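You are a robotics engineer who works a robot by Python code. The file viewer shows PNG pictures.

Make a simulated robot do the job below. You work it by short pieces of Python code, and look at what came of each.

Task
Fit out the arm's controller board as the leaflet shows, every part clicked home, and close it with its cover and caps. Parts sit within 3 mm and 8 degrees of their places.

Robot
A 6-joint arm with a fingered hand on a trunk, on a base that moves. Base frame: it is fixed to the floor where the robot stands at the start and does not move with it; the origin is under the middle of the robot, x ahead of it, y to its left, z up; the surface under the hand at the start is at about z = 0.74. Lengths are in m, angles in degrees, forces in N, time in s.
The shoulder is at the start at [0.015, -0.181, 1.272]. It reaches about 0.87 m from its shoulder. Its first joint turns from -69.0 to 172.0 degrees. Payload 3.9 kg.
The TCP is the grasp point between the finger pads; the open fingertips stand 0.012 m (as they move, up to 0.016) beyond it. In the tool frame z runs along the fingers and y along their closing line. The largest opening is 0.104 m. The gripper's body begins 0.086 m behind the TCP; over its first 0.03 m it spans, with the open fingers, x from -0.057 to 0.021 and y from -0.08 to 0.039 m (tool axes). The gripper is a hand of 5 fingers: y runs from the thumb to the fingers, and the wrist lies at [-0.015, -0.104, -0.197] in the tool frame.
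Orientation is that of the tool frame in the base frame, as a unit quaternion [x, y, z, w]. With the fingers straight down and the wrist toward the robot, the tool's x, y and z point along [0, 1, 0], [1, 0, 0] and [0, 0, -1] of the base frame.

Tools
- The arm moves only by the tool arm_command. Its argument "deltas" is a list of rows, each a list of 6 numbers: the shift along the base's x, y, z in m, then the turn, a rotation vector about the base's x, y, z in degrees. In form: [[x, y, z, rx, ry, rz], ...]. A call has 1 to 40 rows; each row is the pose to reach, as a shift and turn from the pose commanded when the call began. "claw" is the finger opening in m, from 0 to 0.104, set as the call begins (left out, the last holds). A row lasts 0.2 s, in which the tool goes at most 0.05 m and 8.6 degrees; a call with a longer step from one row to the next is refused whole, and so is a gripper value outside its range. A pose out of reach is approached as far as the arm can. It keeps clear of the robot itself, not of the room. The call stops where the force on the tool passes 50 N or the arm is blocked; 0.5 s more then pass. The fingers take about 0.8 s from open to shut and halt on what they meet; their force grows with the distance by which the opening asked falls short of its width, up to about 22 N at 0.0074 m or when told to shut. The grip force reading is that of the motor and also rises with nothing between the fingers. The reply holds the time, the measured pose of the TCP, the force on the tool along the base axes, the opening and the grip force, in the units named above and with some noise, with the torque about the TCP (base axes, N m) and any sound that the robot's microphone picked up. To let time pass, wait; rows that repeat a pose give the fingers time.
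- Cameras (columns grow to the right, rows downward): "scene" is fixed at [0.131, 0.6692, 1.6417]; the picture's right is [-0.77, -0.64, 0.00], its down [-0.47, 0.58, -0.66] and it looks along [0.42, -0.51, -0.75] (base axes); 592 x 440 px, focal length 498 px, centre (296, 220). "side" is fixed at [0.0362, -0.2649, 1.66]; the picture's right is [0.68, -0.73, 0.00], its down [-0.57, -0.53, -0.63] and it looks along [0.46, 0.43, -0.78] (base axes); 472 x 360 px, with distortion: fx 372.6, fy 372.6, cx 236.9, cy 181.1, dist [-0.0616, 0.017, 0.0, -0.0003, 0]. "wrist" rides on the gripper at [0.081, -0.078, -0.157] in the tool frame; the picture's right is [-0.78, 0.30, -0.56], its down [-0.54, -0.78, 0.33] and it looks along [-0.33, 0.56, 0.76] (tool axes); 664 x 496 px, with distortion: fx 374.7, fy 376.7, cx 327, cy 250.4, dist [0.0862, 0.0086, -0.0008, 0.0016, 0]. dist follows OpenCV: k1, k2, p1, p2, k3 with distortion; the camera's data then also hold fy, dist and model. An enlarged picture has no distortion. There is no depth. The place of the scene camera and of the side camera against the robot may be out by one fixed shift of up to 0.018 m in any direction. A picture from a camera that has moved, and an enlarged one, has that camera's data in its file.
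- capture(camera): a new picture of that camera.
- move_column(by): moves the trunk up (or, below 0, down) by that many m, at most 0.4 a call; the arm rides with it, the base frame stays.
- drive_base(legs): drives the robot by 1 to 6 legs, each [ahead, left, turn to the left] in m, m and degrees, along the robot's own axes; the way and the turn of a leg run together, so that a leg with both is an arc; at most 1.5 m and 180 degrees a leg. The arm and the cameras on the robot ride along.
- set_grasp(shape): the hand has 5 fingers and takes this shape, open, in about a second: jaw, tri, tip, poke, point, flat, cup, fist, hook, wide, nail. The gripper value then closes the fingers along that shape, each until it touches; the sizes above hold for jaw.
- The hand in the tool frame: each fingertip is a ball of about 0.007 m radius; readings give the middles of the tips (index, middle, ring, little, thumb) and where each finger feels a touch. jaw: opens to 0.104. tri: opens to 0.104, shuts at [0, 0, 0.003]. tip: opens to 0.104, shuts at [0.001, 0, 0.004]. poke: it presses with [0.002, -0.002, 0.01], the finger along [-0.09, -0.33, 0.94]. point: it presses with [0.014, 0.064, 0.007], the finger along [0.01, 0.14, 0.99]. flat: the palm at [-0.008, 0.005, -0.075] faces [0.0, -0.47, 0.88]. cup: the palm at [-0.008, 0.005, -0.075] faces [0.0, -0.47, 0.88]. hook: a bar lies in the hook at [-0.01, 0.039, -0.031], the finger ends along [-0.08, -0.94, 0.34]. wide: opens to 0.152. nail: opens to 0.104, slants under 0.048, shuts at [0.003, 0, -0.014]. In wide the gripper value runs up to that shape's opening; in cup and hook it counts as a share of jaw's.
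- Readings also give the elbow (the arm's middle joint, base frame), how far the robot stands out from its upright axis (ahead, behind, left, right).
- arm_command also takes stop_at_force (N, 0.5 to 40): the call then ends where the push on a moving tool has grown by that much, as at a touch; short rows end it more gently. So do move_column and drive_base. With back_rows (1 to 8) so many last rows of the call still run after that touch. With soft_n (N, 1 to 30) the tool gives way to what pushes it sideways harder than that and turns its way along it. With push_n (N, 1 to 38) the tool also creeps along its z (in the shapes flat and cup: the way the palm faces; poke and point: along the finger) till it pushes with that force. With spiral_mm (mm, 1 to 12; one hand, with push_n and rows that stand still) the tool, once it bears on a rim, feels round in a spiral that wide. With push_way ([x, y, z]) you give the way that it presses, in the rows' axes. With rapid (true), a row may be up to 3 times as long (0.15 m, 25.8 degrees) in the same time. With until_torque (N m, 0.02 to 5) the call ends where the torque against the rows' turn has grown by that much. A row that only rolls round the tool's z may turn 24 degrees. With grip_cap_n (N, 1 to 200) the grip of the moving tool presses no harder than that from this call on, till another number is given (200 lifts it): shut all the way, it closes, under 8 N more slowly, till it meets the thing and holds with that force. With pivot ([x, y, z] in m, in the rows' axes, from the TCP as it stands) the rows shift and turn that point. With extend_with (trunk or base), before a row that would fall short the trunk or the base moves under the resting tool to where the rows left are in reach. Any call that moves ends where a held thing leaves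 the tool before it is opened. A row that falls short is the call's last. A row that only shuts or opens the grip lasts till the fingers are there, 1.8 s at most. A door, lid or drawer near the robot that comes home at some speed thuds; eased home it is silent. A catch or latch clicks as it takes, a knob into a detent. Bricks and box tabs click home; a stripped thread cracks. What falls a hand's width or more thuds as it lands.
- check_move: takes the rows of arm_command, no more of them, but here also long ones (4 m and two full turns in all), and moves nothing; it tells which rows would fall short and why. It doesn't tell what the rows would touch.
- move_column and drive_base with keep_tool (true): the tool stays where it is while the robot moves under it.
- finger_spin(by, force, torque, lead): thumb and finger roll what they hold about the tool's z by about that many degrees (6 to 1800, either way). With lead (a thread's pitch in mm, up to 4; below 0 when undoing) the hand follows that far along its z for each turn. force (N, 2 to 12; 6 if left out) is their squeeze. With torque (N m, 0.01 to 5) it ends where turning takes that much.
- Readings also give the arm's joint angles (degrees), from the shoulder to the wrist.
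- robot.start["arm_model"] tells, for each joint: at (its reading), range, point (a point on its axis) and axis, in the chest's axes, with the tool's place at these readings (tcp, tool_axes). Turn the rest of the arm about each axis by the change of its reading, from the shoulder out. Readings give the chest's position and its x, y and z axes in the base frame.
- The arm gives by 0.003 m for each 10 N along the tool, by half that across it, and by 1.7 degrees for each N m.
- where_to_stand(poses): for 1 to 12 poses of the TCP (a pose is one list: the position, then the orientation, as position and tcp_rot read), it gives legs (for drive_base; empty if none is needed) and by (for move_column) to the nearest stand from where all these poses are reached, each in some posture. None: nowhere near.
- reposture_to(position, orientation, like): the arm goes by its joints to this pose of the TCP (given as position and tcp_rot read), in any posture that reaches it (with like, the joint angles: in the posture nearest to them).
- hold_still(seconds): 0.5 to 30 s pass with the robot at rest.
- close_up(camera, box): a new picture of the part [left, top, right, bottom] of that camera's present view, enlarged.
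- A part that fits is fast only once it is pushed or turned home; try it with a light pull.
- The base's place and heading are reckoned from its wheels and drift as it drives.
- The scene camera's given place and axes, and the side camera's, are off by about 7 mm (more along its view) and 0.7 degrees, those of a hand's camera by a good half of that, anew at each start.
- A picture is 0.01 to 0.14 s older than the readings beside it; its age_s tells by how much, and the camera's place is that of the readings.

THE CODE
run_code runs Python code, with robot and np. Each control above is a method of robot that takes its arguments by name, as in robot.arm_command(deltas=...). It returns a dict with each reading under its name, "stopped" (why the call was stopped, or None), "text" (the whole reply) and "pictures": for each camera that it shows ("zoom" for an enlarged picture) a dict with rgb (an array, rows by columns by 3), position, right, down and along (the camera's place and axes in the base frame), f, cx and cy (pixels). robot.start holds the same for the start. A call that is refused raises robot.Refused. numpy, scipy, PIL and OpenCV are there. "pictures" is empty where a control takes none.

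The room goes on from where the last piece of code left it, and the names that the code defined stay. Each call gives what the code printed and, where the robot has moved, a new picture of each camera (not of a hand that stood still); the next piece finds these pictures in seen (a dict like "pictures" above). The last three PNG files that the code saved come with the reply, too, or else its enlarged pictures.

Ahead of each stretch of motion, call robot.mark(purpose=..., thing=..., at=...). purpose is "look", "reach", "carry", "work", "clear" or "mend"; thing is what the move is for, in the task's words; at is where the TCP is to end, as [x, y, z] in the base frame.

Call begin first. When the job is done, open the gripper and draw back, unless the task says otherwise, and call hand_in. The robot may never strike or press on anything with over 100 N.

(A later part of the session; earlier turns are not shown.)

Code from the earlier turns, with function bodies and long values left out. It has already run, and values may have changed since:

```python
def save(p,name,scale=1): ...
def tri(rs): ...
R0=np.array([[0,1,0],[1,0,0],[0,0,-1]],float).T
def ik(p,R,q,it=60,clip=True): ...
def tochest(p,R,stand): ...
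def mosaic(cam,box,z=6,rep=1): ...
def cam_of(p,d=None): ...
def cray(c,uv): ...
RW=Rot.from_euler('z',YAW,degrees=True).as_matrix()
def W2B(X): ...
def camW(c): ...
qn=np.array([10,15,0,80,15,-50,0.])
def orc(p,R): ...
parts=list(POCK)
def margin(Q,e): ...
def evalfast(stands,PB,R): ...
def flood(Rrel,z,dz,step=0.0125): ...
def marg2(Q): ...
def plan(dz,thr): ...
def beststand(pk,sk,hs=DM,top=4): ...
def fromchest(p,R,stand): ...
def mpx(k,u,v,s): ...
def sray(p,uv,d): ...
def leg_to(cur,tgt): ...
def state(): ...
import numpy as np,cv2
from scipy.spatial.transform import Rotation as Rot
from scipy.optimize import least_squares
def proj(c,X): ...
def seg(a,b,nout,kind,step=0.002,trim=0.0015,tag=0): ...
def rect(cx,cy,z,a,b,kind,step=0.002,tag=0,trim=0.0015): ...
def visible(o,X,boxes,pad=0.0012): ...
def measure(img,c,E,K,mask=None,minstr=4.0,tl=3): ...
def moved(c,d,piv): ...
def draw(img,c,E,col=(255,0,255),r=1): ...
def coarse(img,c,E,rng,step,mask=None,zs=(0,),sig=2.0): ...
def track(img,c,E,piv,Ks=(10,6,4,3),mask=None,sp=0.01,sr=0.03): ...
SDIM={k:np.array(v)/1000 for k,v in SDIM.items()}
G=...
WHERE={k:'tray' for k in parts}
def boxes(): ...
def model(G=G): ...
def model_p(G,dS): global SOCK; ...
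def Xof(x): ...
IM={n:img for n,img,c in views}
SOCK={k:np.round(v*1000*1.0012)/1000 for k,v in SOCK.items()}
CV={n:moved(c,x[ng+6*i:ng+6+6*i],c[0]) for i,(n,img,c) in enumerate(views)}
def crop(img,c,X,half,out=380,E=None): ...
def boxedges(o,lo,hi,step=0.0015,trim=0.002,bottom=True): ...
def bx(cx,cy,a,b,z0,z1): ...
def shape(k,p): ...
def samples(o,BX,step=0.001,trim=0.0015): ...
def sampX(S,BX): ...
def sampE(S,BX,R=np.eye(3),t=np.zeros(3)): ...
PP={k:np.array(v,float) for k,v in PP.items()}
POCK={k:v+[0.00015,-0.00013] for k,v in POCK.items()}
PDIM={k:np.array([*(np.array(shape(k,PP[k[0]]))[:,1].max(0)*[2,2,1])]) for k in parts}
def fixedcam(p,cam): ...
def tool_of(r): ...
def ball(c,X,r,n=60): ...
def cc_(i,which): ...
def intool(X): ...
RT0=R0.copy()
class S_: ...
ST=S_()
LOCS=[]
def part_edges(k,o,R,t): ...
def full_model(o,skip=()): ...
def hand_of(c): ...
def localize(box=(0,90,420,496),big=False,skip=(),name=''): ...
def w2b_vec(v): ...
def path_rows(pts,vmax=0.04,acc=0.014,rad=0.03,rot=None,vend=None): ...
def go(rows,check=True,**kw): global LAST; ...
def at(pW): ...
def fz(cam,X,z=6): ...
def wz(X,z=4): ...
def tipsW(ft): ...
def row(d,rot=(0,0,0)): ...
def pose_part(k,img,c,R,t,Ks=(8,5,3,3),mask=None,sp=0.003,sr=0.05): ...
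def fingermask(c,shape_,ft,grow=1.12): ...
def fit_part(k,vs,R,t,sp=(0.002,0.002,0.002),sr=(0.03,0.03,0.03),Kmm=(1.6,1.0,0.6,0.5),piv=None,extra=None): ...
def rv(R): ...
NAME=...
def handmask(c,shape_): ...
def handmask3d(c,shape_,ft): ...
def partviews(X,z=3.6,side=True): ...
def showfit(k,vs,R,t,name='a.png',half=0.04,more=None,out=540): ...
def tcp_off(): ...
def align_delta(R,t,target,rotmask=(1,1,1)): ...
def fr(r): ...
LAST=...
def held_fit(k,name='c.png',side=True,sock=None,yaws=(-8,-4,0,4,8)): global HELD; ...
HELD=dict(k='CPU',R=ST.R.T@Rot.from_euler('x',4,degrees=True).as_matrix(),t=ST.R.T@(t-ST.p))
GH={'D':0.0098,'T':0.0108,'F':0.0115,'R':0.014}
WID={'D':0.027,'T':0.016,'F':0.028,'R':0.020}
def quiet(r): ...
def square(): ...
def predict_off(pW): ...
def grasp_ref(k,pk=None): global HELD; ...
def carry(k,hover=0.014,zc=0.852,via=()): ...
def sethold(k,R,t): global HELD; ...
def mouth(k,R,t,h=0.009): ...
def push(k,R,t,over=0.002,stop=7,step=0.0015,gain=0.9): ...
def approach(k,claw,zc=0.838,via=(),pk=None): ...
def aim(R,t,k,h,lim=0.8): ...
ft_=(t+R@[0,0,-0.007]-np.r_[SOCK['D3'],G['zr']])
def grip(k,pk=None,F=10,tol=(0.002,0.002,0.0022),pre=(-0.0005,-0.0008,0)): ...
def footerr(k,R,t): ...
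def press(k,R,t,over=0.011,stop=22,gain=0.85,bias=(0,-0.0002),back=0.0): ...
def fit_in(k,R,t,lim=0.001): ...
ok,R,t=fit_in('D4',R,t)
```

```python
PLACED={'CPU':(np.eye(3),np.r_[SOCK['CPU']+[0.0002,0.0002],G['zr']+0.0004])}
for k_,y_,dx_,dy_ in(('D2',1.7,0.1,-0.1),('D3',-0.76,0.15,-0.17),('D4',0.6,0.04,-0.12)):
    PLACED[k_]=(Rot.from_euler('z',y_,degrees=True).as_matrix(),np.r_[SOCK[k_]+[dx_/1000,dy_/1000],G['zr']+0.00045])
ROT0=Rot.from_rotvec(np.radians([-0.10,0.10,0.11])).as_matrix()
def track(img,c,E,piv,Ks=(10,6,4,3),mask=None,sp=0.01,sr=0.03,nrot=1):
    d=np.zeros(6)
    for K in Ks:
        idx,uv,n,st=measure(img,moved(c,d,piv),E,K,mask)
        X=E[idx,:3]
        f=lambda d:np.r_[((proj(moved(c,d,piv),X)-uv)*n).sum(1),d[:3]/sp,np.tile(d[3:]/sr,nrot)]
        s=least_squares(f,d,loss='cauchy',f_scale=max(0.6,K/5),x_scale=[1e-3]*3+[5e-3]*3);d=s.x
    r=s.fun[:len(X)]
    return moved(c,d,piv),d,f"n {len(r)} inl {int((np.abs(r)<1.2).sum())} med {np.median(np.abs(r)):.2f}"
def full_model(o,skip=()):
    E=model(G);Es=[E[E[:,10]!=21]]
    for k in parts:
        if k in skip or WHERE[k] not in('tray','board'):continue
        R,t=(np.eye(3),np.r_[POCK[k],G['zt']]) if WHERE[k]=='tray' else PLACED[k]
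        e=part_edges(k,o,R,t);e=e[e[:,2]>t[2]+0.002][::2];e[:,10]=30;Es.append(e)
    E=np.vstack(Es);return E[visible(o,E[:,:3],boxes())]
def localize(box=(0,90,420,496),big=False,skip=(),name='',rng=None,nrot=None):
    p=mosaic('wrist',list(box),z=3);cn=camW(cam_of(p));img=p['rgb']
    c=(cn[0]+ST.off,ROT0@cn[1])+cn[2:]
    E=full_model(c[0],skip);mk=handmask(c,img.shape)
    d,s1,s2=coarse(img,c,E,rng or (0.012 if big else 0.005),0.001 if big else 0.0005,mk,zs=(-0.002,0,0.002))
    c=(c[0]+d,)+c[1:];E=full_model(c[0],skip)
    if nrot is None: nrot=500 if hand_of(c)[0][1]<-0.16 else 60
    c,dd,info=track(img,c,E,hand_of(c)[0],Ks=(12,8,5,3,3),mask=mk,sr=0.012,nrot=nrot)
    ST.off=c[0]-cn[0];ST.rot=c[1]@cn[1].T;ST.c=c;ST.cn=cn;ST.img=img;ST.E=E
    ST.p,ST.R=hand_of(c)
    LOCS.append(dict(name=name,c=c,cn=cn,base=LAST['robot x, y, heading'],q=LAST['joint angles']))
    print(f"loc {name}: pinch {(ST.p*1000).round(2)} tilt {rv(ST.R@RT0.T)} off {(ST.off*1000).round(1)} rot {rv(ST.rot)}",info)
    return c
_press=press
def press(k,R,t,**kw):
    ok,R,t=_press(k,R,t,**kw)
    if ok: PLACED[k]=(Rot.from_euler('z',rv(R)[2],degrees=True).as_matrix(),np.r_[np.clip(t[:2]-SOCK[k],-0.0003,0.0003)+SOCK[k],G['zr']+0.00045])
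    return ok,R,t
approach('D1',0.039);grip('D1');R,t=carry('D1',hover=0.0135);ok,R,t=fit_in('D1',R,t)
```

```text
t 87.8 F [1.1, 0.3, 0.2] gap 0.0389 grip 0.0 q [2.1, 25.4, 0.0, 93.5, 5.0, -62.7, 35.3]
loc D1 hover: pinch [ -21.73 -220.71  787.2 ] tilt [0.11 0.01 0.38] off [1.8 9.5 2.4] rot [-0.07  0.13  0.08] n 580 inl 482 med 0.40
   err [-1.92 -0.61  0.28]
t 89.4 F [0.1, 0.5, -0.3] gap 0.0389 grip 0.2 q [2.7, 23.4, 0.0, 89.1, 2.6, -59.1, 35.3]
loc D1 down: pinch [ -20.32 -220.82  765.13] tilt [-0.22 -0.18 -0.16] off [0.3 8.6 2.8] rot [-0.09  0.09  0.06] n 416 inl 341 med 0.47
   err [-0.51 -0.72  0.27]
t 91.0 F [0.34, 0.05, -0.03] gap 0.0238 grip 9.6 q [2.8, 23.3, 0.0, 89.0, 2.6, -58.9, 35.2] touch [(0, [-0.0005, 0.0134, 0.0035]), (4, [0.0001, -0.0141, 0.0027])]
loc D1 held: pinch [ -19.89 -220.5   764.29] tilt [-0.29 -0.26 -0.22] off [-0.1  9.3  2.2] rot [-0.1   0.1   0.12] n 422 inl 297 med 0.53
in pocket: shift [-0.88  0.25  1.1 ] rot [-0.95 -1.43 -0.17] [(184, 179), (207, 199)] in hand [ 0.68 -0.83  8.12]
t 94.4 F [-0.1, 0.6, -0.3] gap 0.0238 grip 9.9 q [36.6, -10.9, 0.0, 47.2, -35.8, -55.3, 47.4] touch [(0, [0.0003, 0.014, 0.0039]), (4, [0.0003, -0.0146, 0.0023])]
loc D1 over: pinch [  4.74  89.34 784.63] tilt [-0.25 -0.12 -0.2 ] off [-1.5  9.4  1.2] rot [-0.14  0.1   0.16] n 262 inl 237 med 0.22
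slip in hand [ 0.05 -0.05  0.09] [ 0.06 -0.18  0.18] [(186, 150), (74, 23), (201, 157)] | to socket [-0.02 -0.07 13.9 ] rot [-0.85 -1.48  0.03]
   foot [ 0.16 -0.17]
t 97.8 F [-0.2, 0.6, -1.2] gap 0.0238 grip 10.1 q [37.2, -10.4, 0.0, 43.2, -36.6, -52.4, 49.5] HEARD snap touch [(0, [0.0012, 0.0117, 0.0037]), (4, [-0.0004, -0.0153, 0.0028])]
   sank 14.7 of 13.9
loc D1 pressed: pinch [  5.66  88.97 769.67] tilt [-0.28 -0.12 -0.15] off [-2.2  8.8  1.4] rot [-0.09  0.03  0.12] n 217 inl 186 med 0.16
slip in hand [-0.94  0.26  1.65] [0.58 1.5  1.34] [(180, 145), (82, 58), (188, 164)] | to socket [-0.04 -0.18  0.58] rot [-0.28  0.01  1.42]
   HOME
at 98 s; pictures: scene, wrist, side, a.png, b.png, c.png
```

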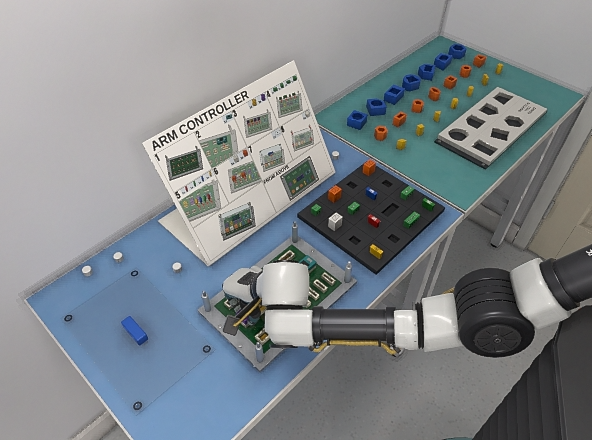

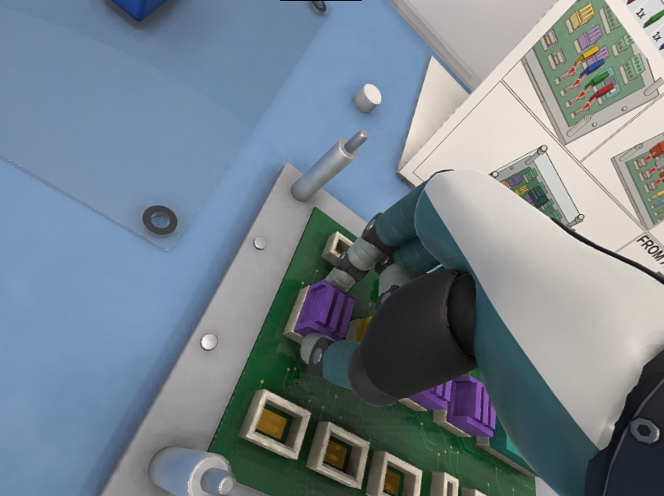

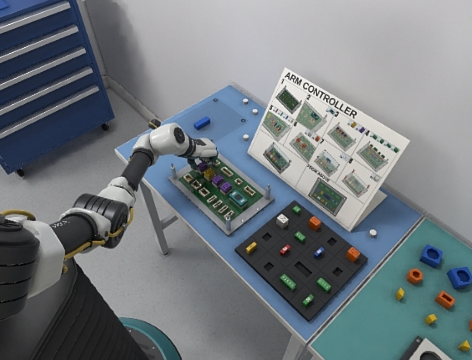

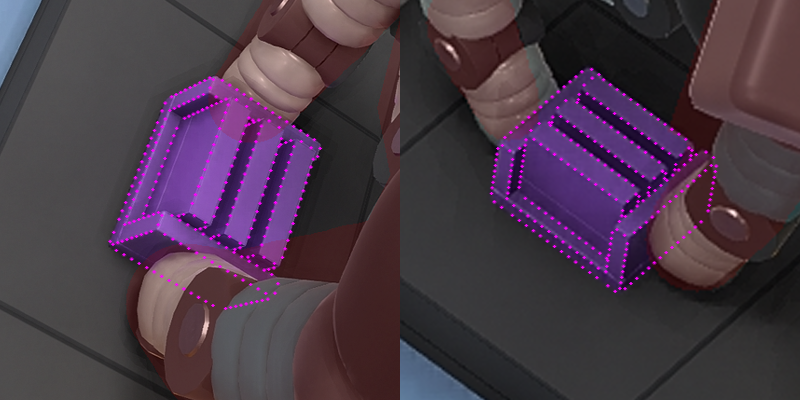

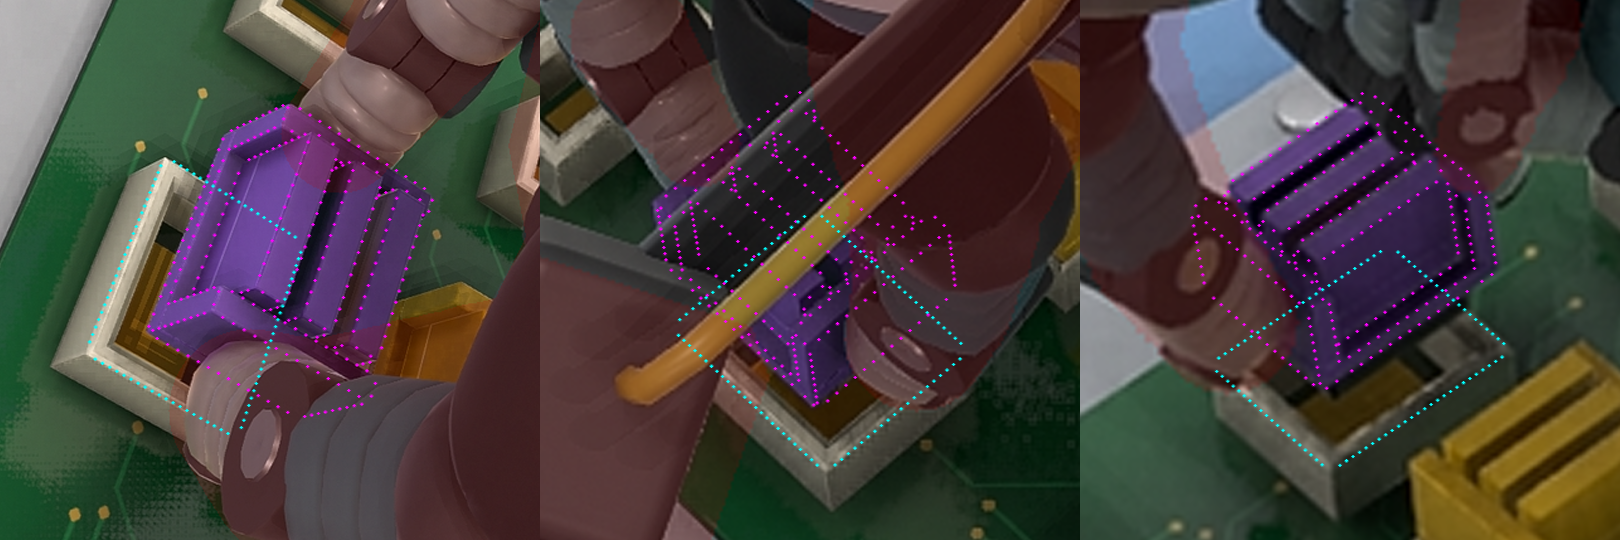

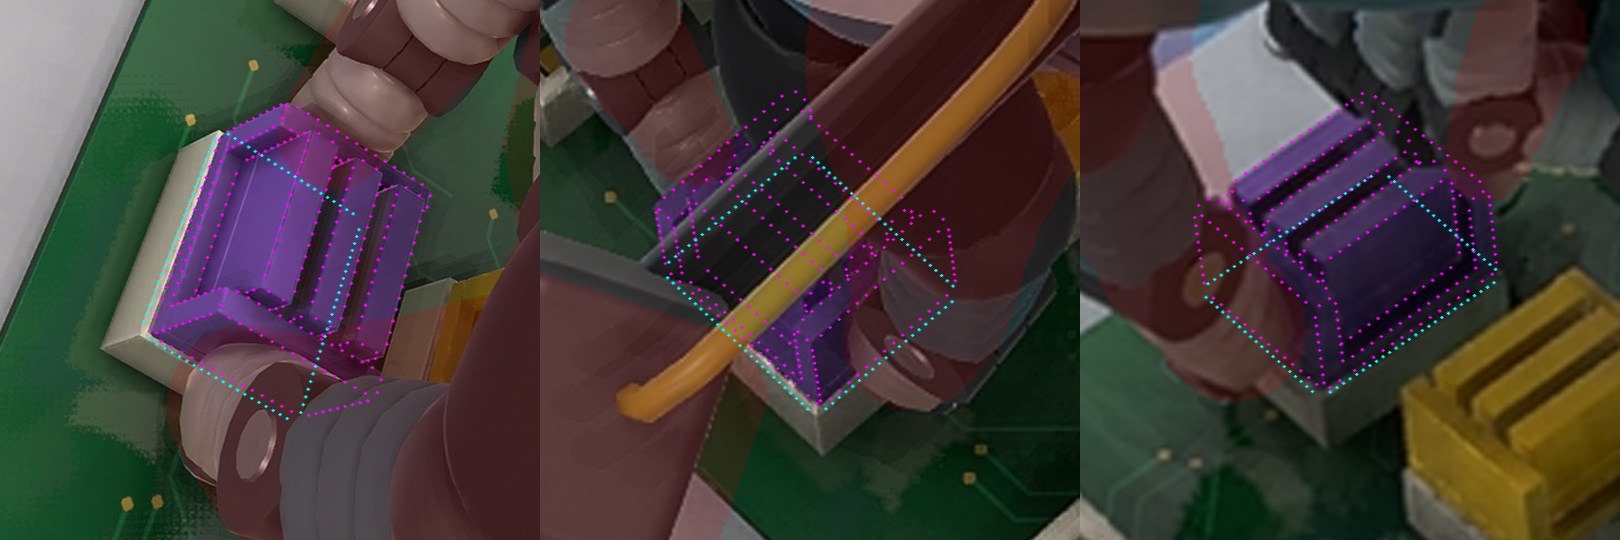

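```python
ST.dyaw=-0.3
def grip(k,pk=None,F=10,tol=(0.002,0.002,0.0022),pre=(-0.0002,-0.0004,0),claw=None):
    goal=np.r_[POCK[pk or k],G['zt']+GH[k[0]]];d=goal-ST.p+pre;rot=square()
    rows=path_rows([[d[0],d[1],d[2]*0.35],d],vmax=0.005,acc=0.004,rot=rot)
    r=go(rows+rows[-1:],stop_at_force=5,**({'claw':claw} if claw else {}))
    localize(name=k+' down');e=goal-ST.p;print('   err',(-e*1000).round(2))
    if r['stopped']: raise RuntimeError('touched on the way down')
    if (np.abs(e)>tol).any(): go([row(e*0.75)]*2,stop_at_force=5)
    r=go([row([0,0,0])]*2,claw=max(0.0,WID[k[0]]-0.012),grip_cap_n=F)
    localize(name=k+' held')
    vs,R,t=grasp_ref(k,pk);showfit(k,vs,R,t,'a.png',half=0.032,out=400);WHERE[k]='hand'
    return r
approach('T2',0.038);grip('T2',F=8,claw=0.027);R,t=carry('T2',hover=0.0135);print(footerr('T2',R,t))
```

```text
t 101.9 F [-0.2, 0.7, -0.5] gap 0.04 grip 0.1 q [28.0, 23.6, 0.0, 59.2, 7.3, -53.3, 22.7]
loc T2 hover: pinch [ 100.57 -219.53  789.28] tilt [-0.04  0.09 -0.04] off [ 0.9 10.1  2.2] rot [-0.08  0.09  0.1 ] n 247 inl 203 med 0.44
   err [0.38 0.57 2.62]
t 103.8 F [-0.6, -0.1, 1.6] gap 0.0248 grip 0.1 q [28.9, 22.6, 0.0, 53.3, 6.5, -48.3, 22.3] touch [(0, [0.0027, 0.0213, 0.0133])]
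loc T2 down: pinch [  99.65 -220.67  764.31] tilt [-0.17  0.01 -0.  ] off [ 0.2 12.4  2.7] rot [-0.1   0.11  0.09] n 198 inl 127 med 0.44
   err [-0.54 -0.57 -1.56]
t 105.4 F [0.47, 0.0, 0.67] gap 0.0119 grip 7.5 q [28.9, 22.6, 0.0, 53.3, 6.4, -48.3, 22.4] touch [(0, [0.0007, 0.0079, 0.0051]), (4, [0.0012, -0.0079, 0.0033])]
loc T2 held: pinch [  99.84 -220.67  764.34] tilt [-0.18 -0.03 -0.05] off [ 0.2 12.4  2.6] rot [-0.1   0.1   0.06] n 175 inl 132 med 0.39
in pocket: shift [-0.44  0.37  0.52] rot [-1.73 -0.03  1.54] [(48, 36), (57, 47)] in hand [ 0.97 -0.1   8.75]
t 108.0 F [0.3, 0.2, 0.8] gap 0.0118 grip 7.9 q [32.9, 1.9, 0.0, 56.2, -19.0, -56.3, 35.4] touch [(0, [0.0014, 0.0072, 0.0047]), (4, [0.001, -0.0076, 0.0037])]
loc T2 over: pinch [ 53.18 -27.76 784.1 ] tilt [-0.1   0.26  0.03] off [-0.9  8.4  3.1] rot [-0.1   0.25  0.23] n 792 inl 640 med 0.48
slip in hand [-0.07  0.26  0.17] [0.37 0.09 0.88] [(45, 42), (1, 0), (31, 26)] | to socket [-0.03 -0.55 12.83] rot [-1.27  0.34  2.5 ]
[-0.0001 -0.0007]
at 108 s; pictures: scene, wrist, side, a.png, b.png
```

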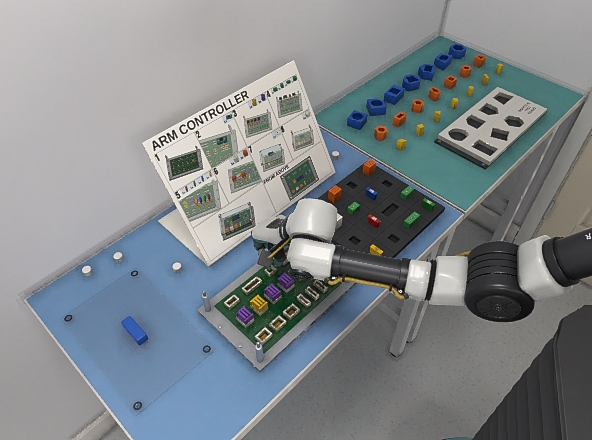

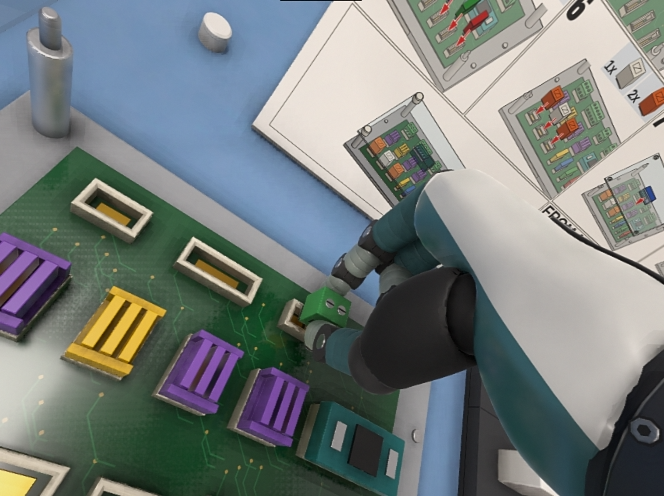

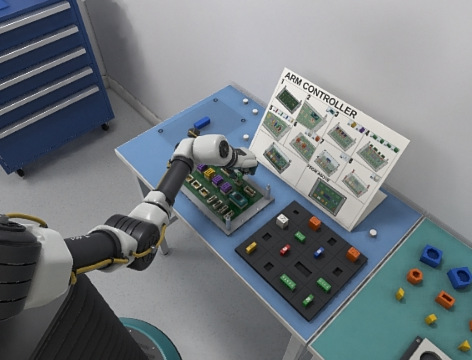

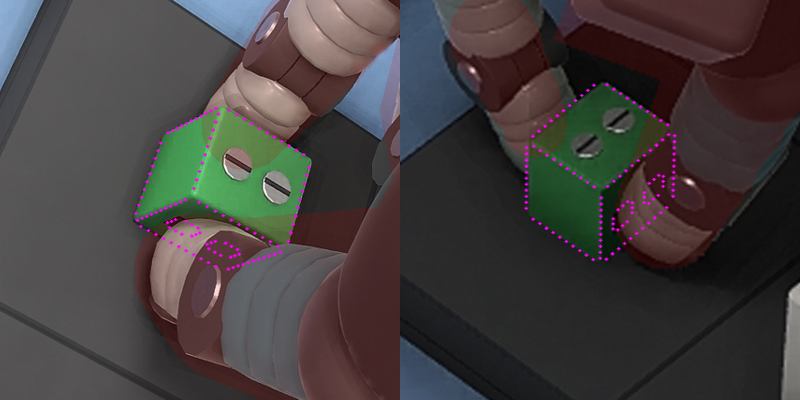

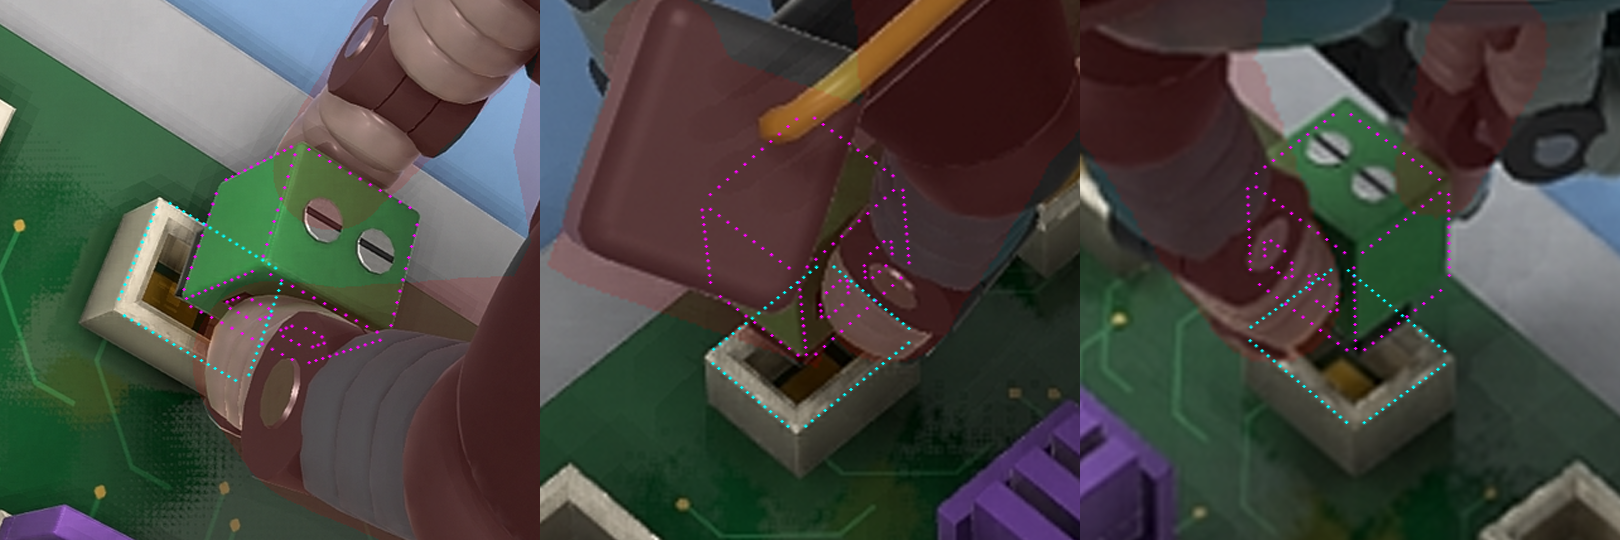

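```python
SCR=[2.6,17.9]
def circ(cx,cy,z,r,kind,n=20):
    a=np.linspace(0,2*np.pi,n,endpoint=False);N=np.c_[np.cos(a),np.sin(a),0*a]
    return np.c_[[cx,cy,z]+r*N,-N[:,1],N[:,0],0*a,N,np.full(n,kind),np.zeros(n)]
RMK=[11,16.5,29.95]
def extras(k):
    if k[0]=='T':
        n=int(k[1]);e=np.vstack([circ(0,0.0075*(i-(n-1)/2),SCR[1]/1000,SCR[0]/1000,0) for i in range(n)]);return e[np.abs(e[:,6])>0.3]
    if k[0]=='R': return rect(0,0,RMK[2]/1000,RMK[0]/1000,RMK[1]/1000,3,0.001,trim=0.0018)
def xf(e,R,t): return np.c_[e[:,:3]@R.T+t,e[:,3:6]@R.T,e[:,6:9]@R.T,e[:,9:]]
def part_edges(k,o,R,t):
    BX=shape(k,PP[k[0]]);E=sampE(samples(R.T@(o-t),BX,step=0.0015 if k[0] in 'CD' else 0.001),BX,R,t);e=extras(k)
    return E if e is None else np.vstack([E,xf(e,R,t)])
# fit screw and marking sizes on the first pictures
for ty,P in(('T',SCR),('R',RMK)):
    for K in(0.8,0.5):
        ms=[]
        for k in parts:
            if k[0]!=ty:continue
            for n in CV:
                c=CV[n];t0=np.r_[POCK[k],G['zt']];idx,uv,nn,st=measure(IM[n],c,xf(extras(k),np.eye(3),t0),max(2.2,K/1000*c[2]/np.linalg.norm(c[0]-t0)),tl=0.7)
                if len(idx)>10:ms.append((k,c,idx,uv,nn,len(extras(k))))
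        p0=np.array(P,float);E0s={k:extras(k) for k in parts if k[0]==ty}
        def f(x):
            r=[]
            for k,c,idx,uv,nn,_ in ms:
                e=E0s[k][idx];X=e[:,:3].copy();X[:,2]=x[-1]/1000
                if ty=='T':X+=e[:,6:9]*(x[0]-p0[0])/1000
                else:X[:,:2]*=x[:2]/p0[:2]
                r.append(((proj(c,X+np.r_[POCK[k],G['zt']])-uv)*nn).sum(1))
            return np.concatenate(r)
        s=least_squares(f,p0,loss='cauchy',f_scale=0.5);P[:]=list(s.x)
    print(ty,np.round(P,2),np.median(np.abs(s.fun)))
def fingermask(c,shape_,ft,grow=1.03):
    m=handmask(c,shape_).astype(np.uint8);p,R=hand_of(c);T=lambda v:p+R@(np.array(v)-[0,-0.00015,0.0035])
    t0_=np.array(ft[4]);ch=[(t0_,0.0085),(t0_+[0.001,-0.011,-0.02],0.0095),(np.array([0.002,t0_[1]*0.4-0.027,-0.05]),0.012)]
    for (a,ra),(b,rb) in zip(ch,ch[1:]):
        for s in np.linspace(0,1,8):
            X=T(a+(b-a)*s);u,v=proj(c,X);cv2.circle(m,(int(u),int(v)),int(grow*(ra+(rb-ra)*s)*c[2]/((X-c[0])@c[1][:,2])),1,-1)
    return m>0
def handmask3d(c,shape_,ft):
    m=np.zeros(shape_[:2],np.uint8);p,R=ST.p,ST.R;T=lambda v:p+R@(np.array(v)-[0,-0.00015,0.0035])
    t0_=np.array(ft[4]);A=np.array
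    chains=[[(t0_,0.008),(t0_+[0.001,-0.01,-0.02],0.009),(A([0.002,t0_[1]*0.4-0.025,-0.05]),0.011),(A([0.0,-0.035,-0.075]),0.016),(A([0,-0.04,-0.1]),0.016)],
      [(A([0.005,0.02,-0.1]),0.012),(A([0.0,-0.06,-0.15]),0.022)],[(A([-0.035,0.015,-0.1]),0.012),(A([-0.025,-0.06,-0.15]),0.022)],[(A([-0.015,-0.08,-0.18]),0.035),(A([-0.015,-0.12,-0.21]),0.04)]]
    for ch in chains:
        for (a,ra),(b,rb) in zip(ch,ch[1:]):
            for s in np.linspace(0,1,10):
                X=T(a+(b-a)*s);u,v=proj(c,X);cv2.circle(m,(int(u),int(v)),int(1.05*(ra+(rb-ra)*s)*c[2]/((X-c[0])@c[1][:,2])),1,-1)
    o,Rc=ST.c[:2];o=o+R@[-0.004,0.004,0.002]
    V=np.array([o+Rc@[a*0.0115,b*0.0115,z] for a in(1,-1) for b in(1,-1) for z in(-0.002,-0.03)])
    cv2.fillConvexPoly(m,cv2.convexHull(proj(c,V).astype(np.int32)),1)
    return m>0
def held_fit(k,name='c.png',side=True,sock=None,yaws=(0,),deps=(-0.002,0,0.002)):
    R0_,t0=ST.R@HELD['R'],ST.p+ST.R@HELD['t'];vs=partviews(t0+[0,0,0.008],side=side);best=None
    u=ST.c[0]-t0;u/=np.linalg.norm(u)
    for y in yaws:
      for dp in deps:
        Rr=Rot.from_euler('z',y,degrees=True).as_matrix()
        R,t,info=fit_part(k,vs,Rr@R0_,t0+dp*u,sp=(0.0015,0.0015,0.0015),sr=(0.04,0.03,0.06),Kmm=(2.0,1.3,0.9,0.6,0.5))
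        sc=sum(b for a,b in info)
        if best is None or sc>best[0]:best=(sc,R,t,info)
    _,R,t,info=best;s=SOCK[sock or k]
    print('slip in hand',((t-t0)*1000).round(2),rv(R@R0_.T),info,'| to socket',((t-np.r_[s,G['zr']])*1000).round(2),'rot',rv(R))
    showfit(k,vs,R,t,name,half=0.04 if k=='CPU' else 0.03,more=rect(*s,G['zr'],*SDIM[k],1,0.001),out=480);return R,t
save(draw(ST.img,ST.c,ST.E),'a.png')
R,t=held_fit('T2','b.png',yaws=(-3,0,3))
```

```text
T [ 2.49 18.42] 0.23344851473418737
R [ 9.64 15.65 30.15] 0.1083011629474041
slip in hand [-0.35  0.37  0.28] [1.41 2.19 0.73] [(147, 118), (4, 4), (82, 54)] | to socket [-0.31 -0.43 12.93] rot [-0.2   2.42  2.38]
at 108 s; pictures: a.png, b.png
```

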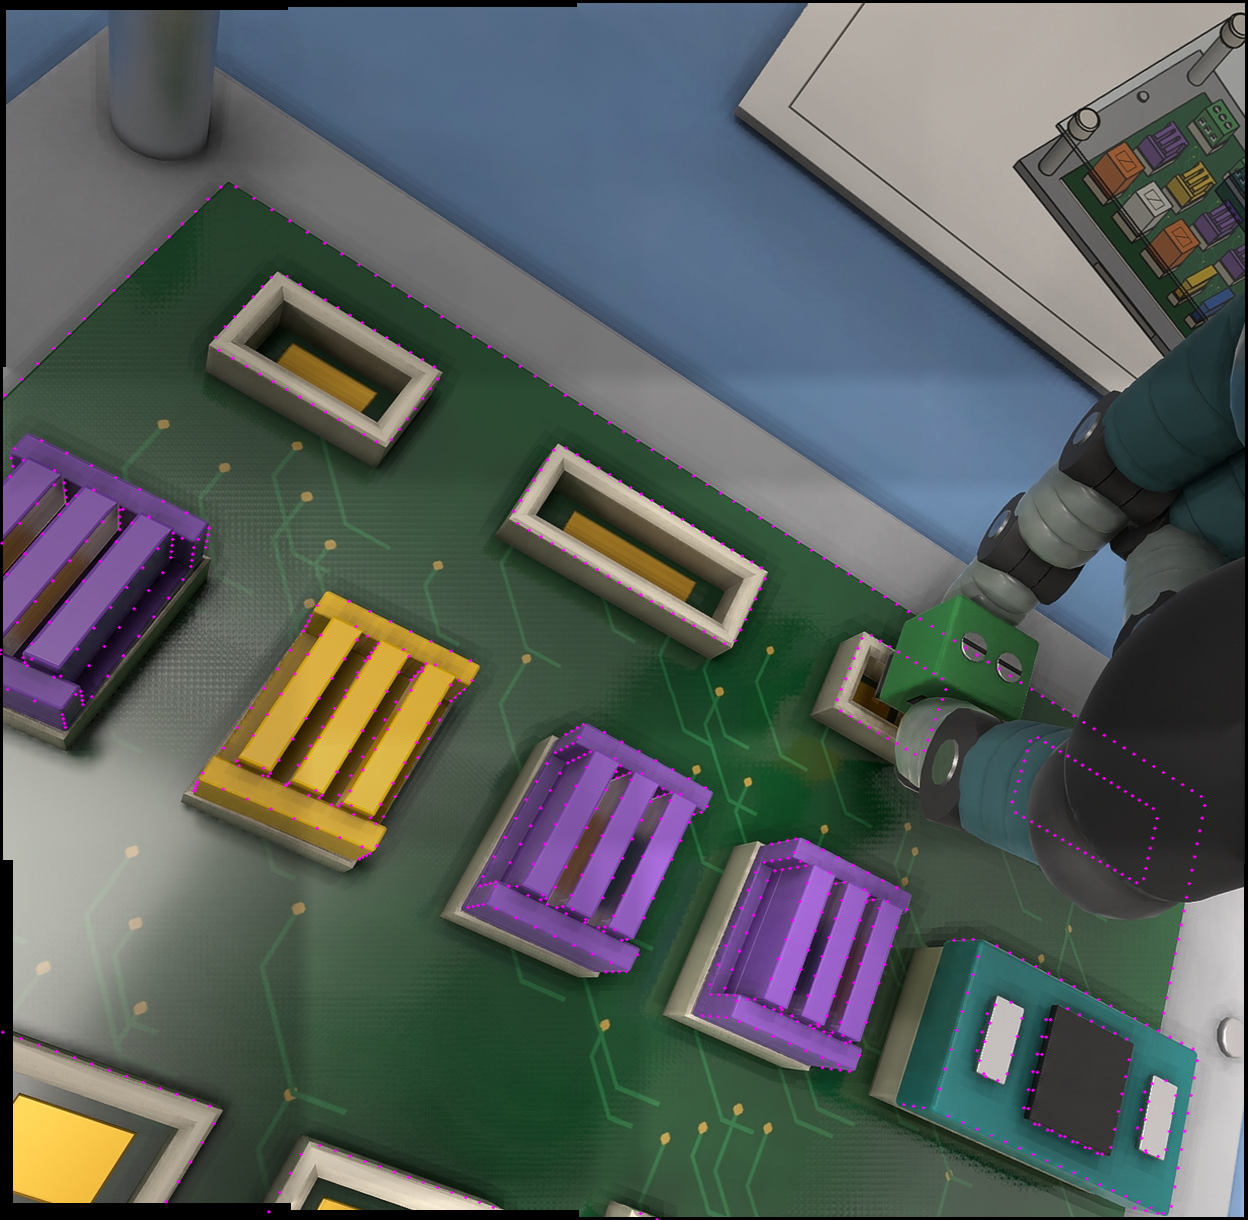

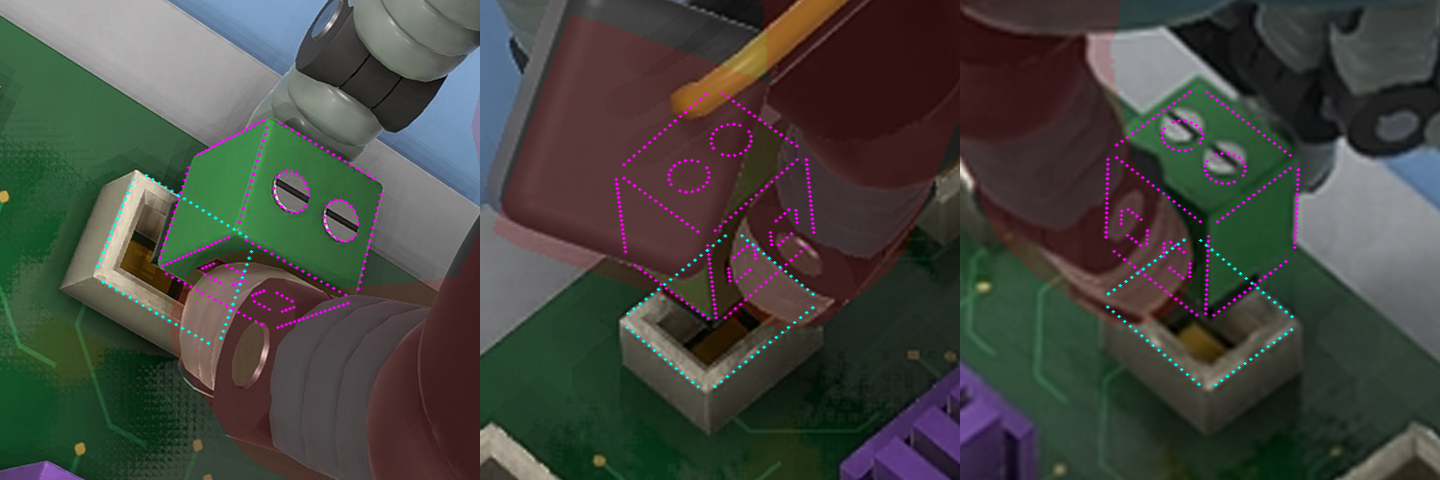

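```python
mk=handmask(ST.c,ST.img.shape)
for nm,sel in(('sockets+pcb',ST.E[:,10]<30),('parts',ST.E[:,10]==30)):
    c,dd,info=track(ST.img,ST.c,ST.E[sel],ST.p,Ks=(5,3,3),mask=mk);print(nm,(hand_of(c)[0]*1000).round(2),np.degrees(dd[3:]).round(2),info)
vs=partviews(t+[0,0,0.008])
C=[crop(v[0],v[1],t+[0,0,0.002],0.03,480)[1] for v in vs]
for a,b in(((291,191),(1181-960,124)),((342,221),(1223-960,160))):
    X,e=tri([cray(C[0],a),cray(C[2],b)]);print(((X-np.r_[SOCK['T2'],G['zr']])*1000).round(2),np.round(e,5))
print('model screws',[((t+R@[0,y,0.0184]-np.r_[SOCK['T2'],G['zr']])*1000).round(2) for y in(0.00375,-0.00375)])
# check the side camera on the static model
img,c,m_=vs[2];E=full_model(c[0]);c2,dd,info=track(img,c,E,np.r_[SOCK['T2'],G['zr']],Ks=(4,3),mask=m_,sr=1e-4,nrot=20);print(dd*1000,info)
save(draw(cv2.resize(img,None,fx=2.5,fy=2.5,interpolation=cv2.INTER_CUBIC),(c[0],c[1],c[2]*2.5,c[3]*2.5,c[4]*2.5),E),'a.png')
```

```text
sockets+pcb [ 53.3  -27.7  784.19] [-0.01  0.48 -0.06] n 216 inl 213 med 0.25
parts [ 53.26 -27.76 783.86] [-0.2   0.14  0.01] n 575 inl 453 med 0.42
[ 0.25  4.02 32.52] [0.0005 0.0005]
[ 0.38 -3.67 32.42] [0.0003 0.0003]
model screws [array([ 0.31,  3.39, 31.31]), array([ 0.62, -4.1 , 31.33])]
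[ 0.1494  0.0488 -0.4585  0.0002  0.0001  0.001 ] n 750 inl 709 med 0.19
at 108 s; pictures: a.png
```

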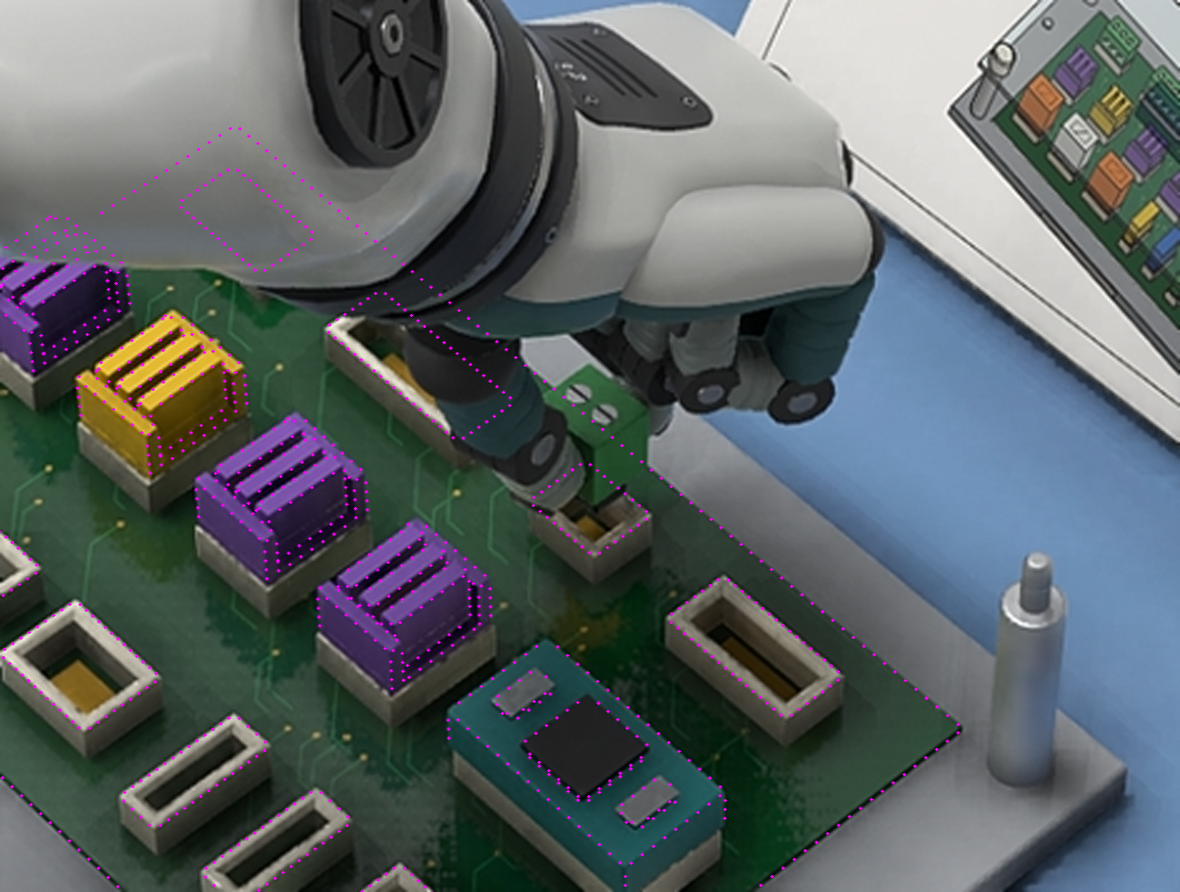

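```python
r=robot.hold_still(seconds=0.5);LAST=r;quiet(r)
localize(name='T2 over 2');R,t=held_fit('T2','b.png',yaws=(-3,0,3));print(footerr('T2',R,t)*1000)
```

```text
t 108.6 F [0.3, 0.13, -0.06] gap 0.0118 grip 7.6 q [32.9, 1.9, 0.0, 56.2, -19.0, -56.3, 35.5] touch [(0, [0.0008, 0.0092, 0.0043]), (4, [0.0008, -0.0077, 0.003])]
loc T2 over 2: pinch [ 53.42 -28.05 784.44] tilt [-0.07  0.2   0.01] off [-0.9  8.5  3.2] rot [-0.1   0.25  0.23] n 792 inl 644 med 0.49
slip in hand [-0.63  0.57  0.72] [1.17 2.3  0.63] [(148, 111), (4, 4), (131, 115)] | to socket [-0.34 -0.53 13.71] rot [-0.42  2.48  2.26]
[-0.6392 -0.5832]
at 109 s; pictures: scene, wrist, side, b.png
```

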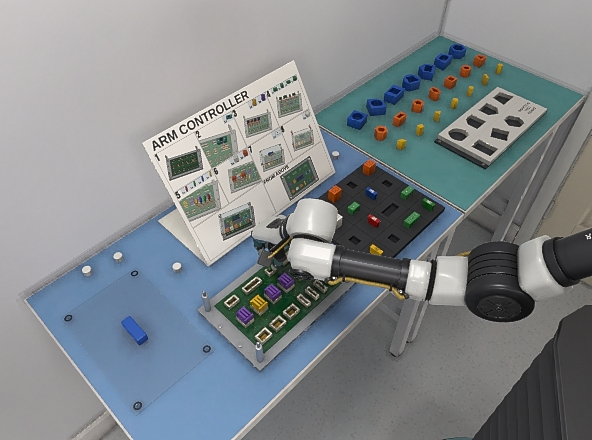

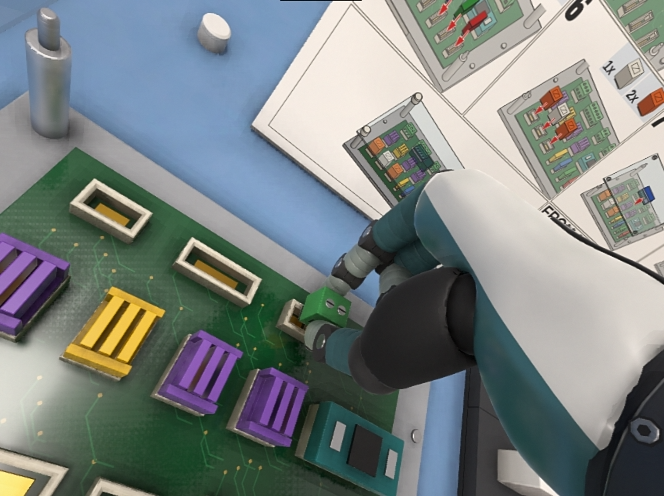

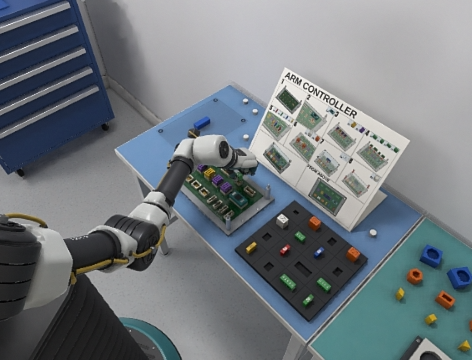

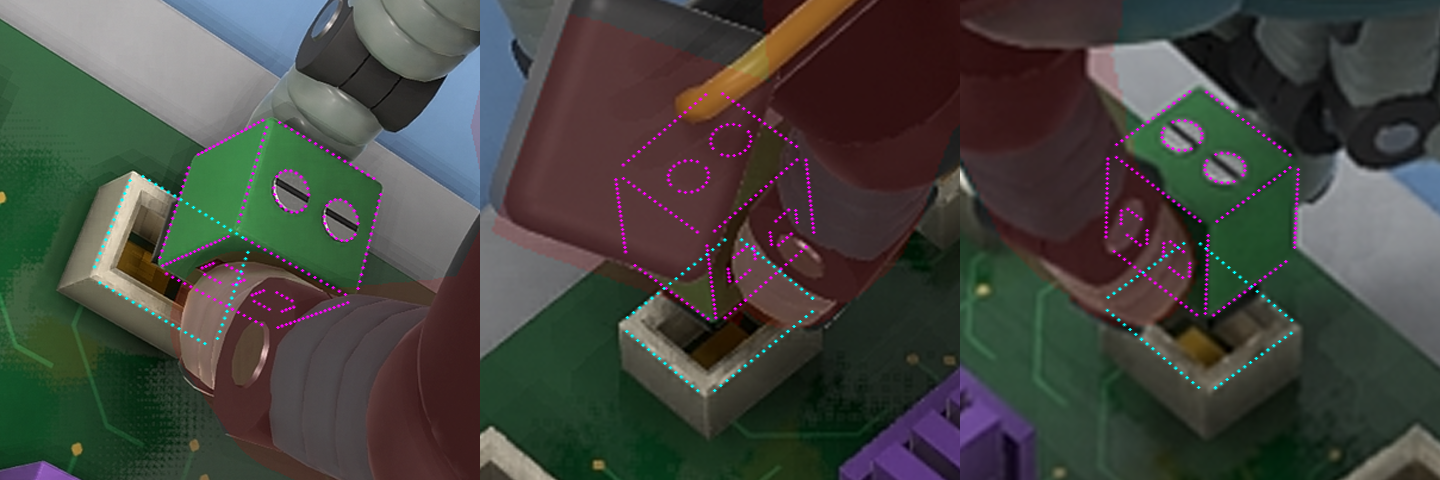

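```python
ok,R,t=press('T2',R,t)
```

```text
t 111.8 F [1.9, -0.4, -0.7] gap 0.0122 grip 8.0 q [31.9, 1.2, 0.0, 53.4, -24.1, -51.6, 41.1] HEARD snap touch [(0, [0.0007, 0.0071, 0.003]), (4, [0.0009, -0.0098, 0.0027])]
   sank 14.6 of 13.7
loc T2 pressed: pinch [ 53.98 -27.34 769.83] tilt [-0.02 -2.45 -1.94] off [-0.3  9.8  1.1] rot [-0.02  0.13  0.23] n 736 inl 604 med 0.49
slip in hand [-0.8  -0.17  1.52] [ 0.33  0.82 -1.16] [(145, 109), (9, 5), (132, 93)] | to socket [-0.16  0.04  0.6 ] rot [-0.05  0.66 -0.86]
   HOME
at 112 s; pictures: scene, wrist, side, c.png
```

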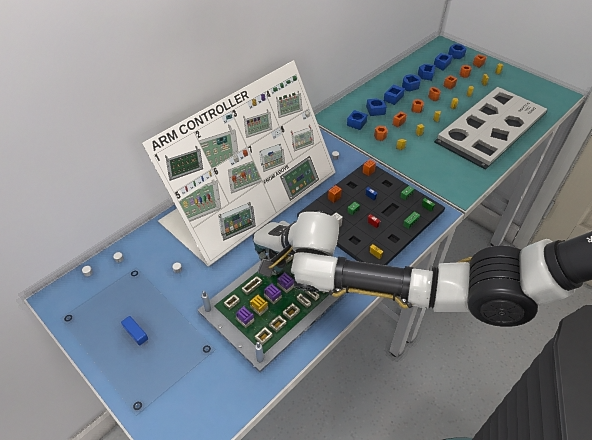

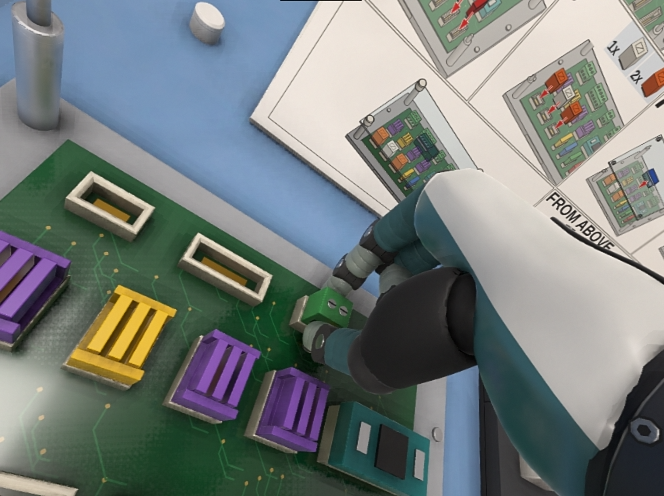

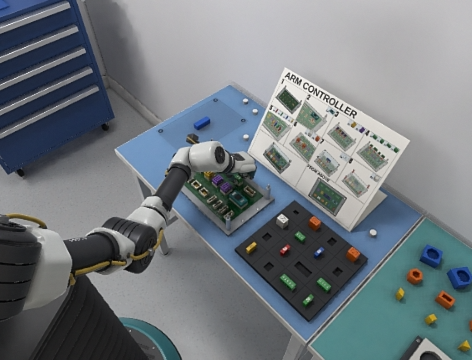

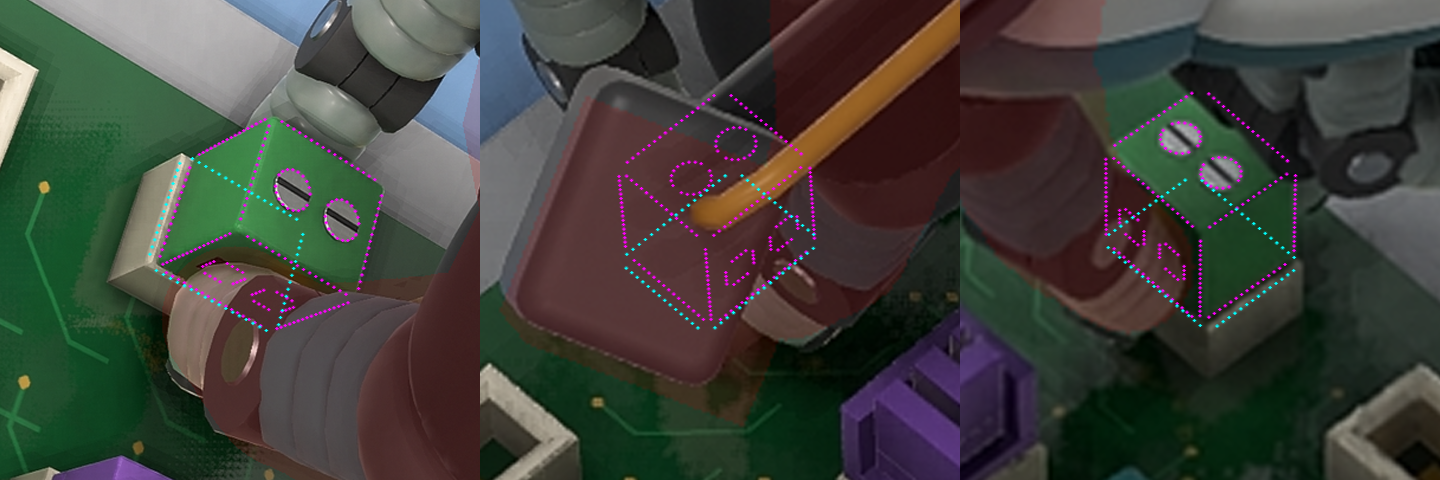

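```python
c=vs[2][1];pH=np.array([53.18,-27.76,785.0])/1000;RH=R0
for nm,uv in(('little PIP',(803,402)),('little DIP',(710,395)),('ring DIP',(650,378))):
    o,d=cray(c,(uv[0]/2.5,uv[1]/2.5));o=RH.T@(o-pH);d=RH.T@d
    print(nm,[((o+d*(x-o[0])/d[0])*1000).round(0).tolist() for x in(-0.035,-0.045,-0.052,-0.058)])
print(LAST['fingertips'])
# stands for what is left, with a roll for the 4-way block
def chk(stand,pts,Rw):
    out=[]
    for p in pts:
        q,e=ik(*tochest(W2B(np.array(p)-ST.off+[0,0,0.0035]),RW@Rw,stand),qn);out.append((q[[0,1,3,5]].round(0).astype(int).tolist(),int(margin(q,np.array(e)))))
    return out
S2=(-0.08,0.378,10,0)
for k,roll in(('T3',0),('T5',0),('T4',0),('T4',-12),('Fg',0),('Fr',0),('Fb',0),('Fy',0),('R2',0),('R1',0),('R3',0),('R3',-12)):
    Rw=Rot.from_euler('x',roll,degrees=True).as_matrix()@R0
    print(k,roll,chk(S2,[[*POCK[k],0.765],[*POCK[k],0.85],[*SOCK[k],0.85],[*SOCK[k],0.765]],Rw))
```

```text
little PIP [[-35.0, 24.0, -25.0], [-45.0, 13.0, -42.0], [-52.0, 6.0, -54.0], [-58.0, -0.0, -64.0]]
little DIP [[-35.0, -2.0, -48.0], [-45.0, -12.0, -64.0], [-52.0, -19.0, -76.0], [-58.0, -25.0, -86.0]]
ring DIP [[-35.0, -18.0, -65.0], [-45.0, -28.0, -82.0], [-52.0, -34.0, -93.0], [-58.0, -40.0, -103.0]]
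[[0.0011, 0.0118, 0.0034], [-0.0085, -0.0022, -0.0592], [-0.0253, -0.0036, -0.0661], [-0.0372, -0.0063, -0.0705], [0.0009, -0.0133, 0.0029]]
T3 0 [([27, 30, 54, -47], 12), ([24, 35, 71, -60], 21), ([37, -10, 60, -62], 6), ([39, -9, 41, -46], 6)]
T5 0 [([-6, 47, 82, -41], 26), ([-18, 65, 96, -40], 28), ([34, -4, 67, -65], 13), ([35, -4, 50, -49], 11)]
T4 0 [([19, 44, 51, -43], 11), ([9, 54, 70, -50], 21), ([30, 8, 74, -67], 23), ([30, 7, 58, -51], 15)]
T4 -12 [([14, 41, 58, -41], 15), ([7, 51, 76, -51], 23), ([32, 3, 70, -67], 20), ([32, 3, 53, -51], 12)]
Fg 0 [([-4, 52, 71, -37], 21), ([-20, 71, 86, -32], 20), ([12, 6, 100, -76], 18), ([10, 5, 87, -60], 15)]
Fr 0 [([10, 34, 74, -49], 23), ([7, 42, 89, -60], 30), ([11, 11, 101, -76], 24), ([9, 9, 88, -60], 20)]
Fb 0 [([34, 35, 39, -43], 5), ([26, 41, 62, -56], 16), ([14, 1, 99, -76], 11), ([11, 1, 86, -60], 10)]
Fy 0 [([-3, 29, 93, -54], 32), ([-4, 39, 107, -65], 33), ([15, -3, 98, -75], 5), ([12, -2, 85, -60], 5)]
R2 0 [([25, 23, 61, -50], 16), ([24, 28, 77, -64], 24), ([18, -14, 91, -72], -9), ([16, -12, 78, -58], -7)]
R1 0 [([42, 26, 34, -42], -50), ([43, 30, 45, -54], 8), ([20, -19, 87, -70], -16), ([18, -16, 73, -56], -12)]
R3 0 [([35, 36, 40, -44], -50), ([65, 37, 6, -44], -50), ([16, -9, 95, -74], -2), ([14, -7, 82, -59], 0)]
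R3 -12 [([37, 33, 37, -39], -50), ([65, 34, 4, -35], -50), ([18, -14, 89, -72], -8), ([16, -11, 75, -59], -6)]
at 112 s; pictures: none, as the robot has not moved
```

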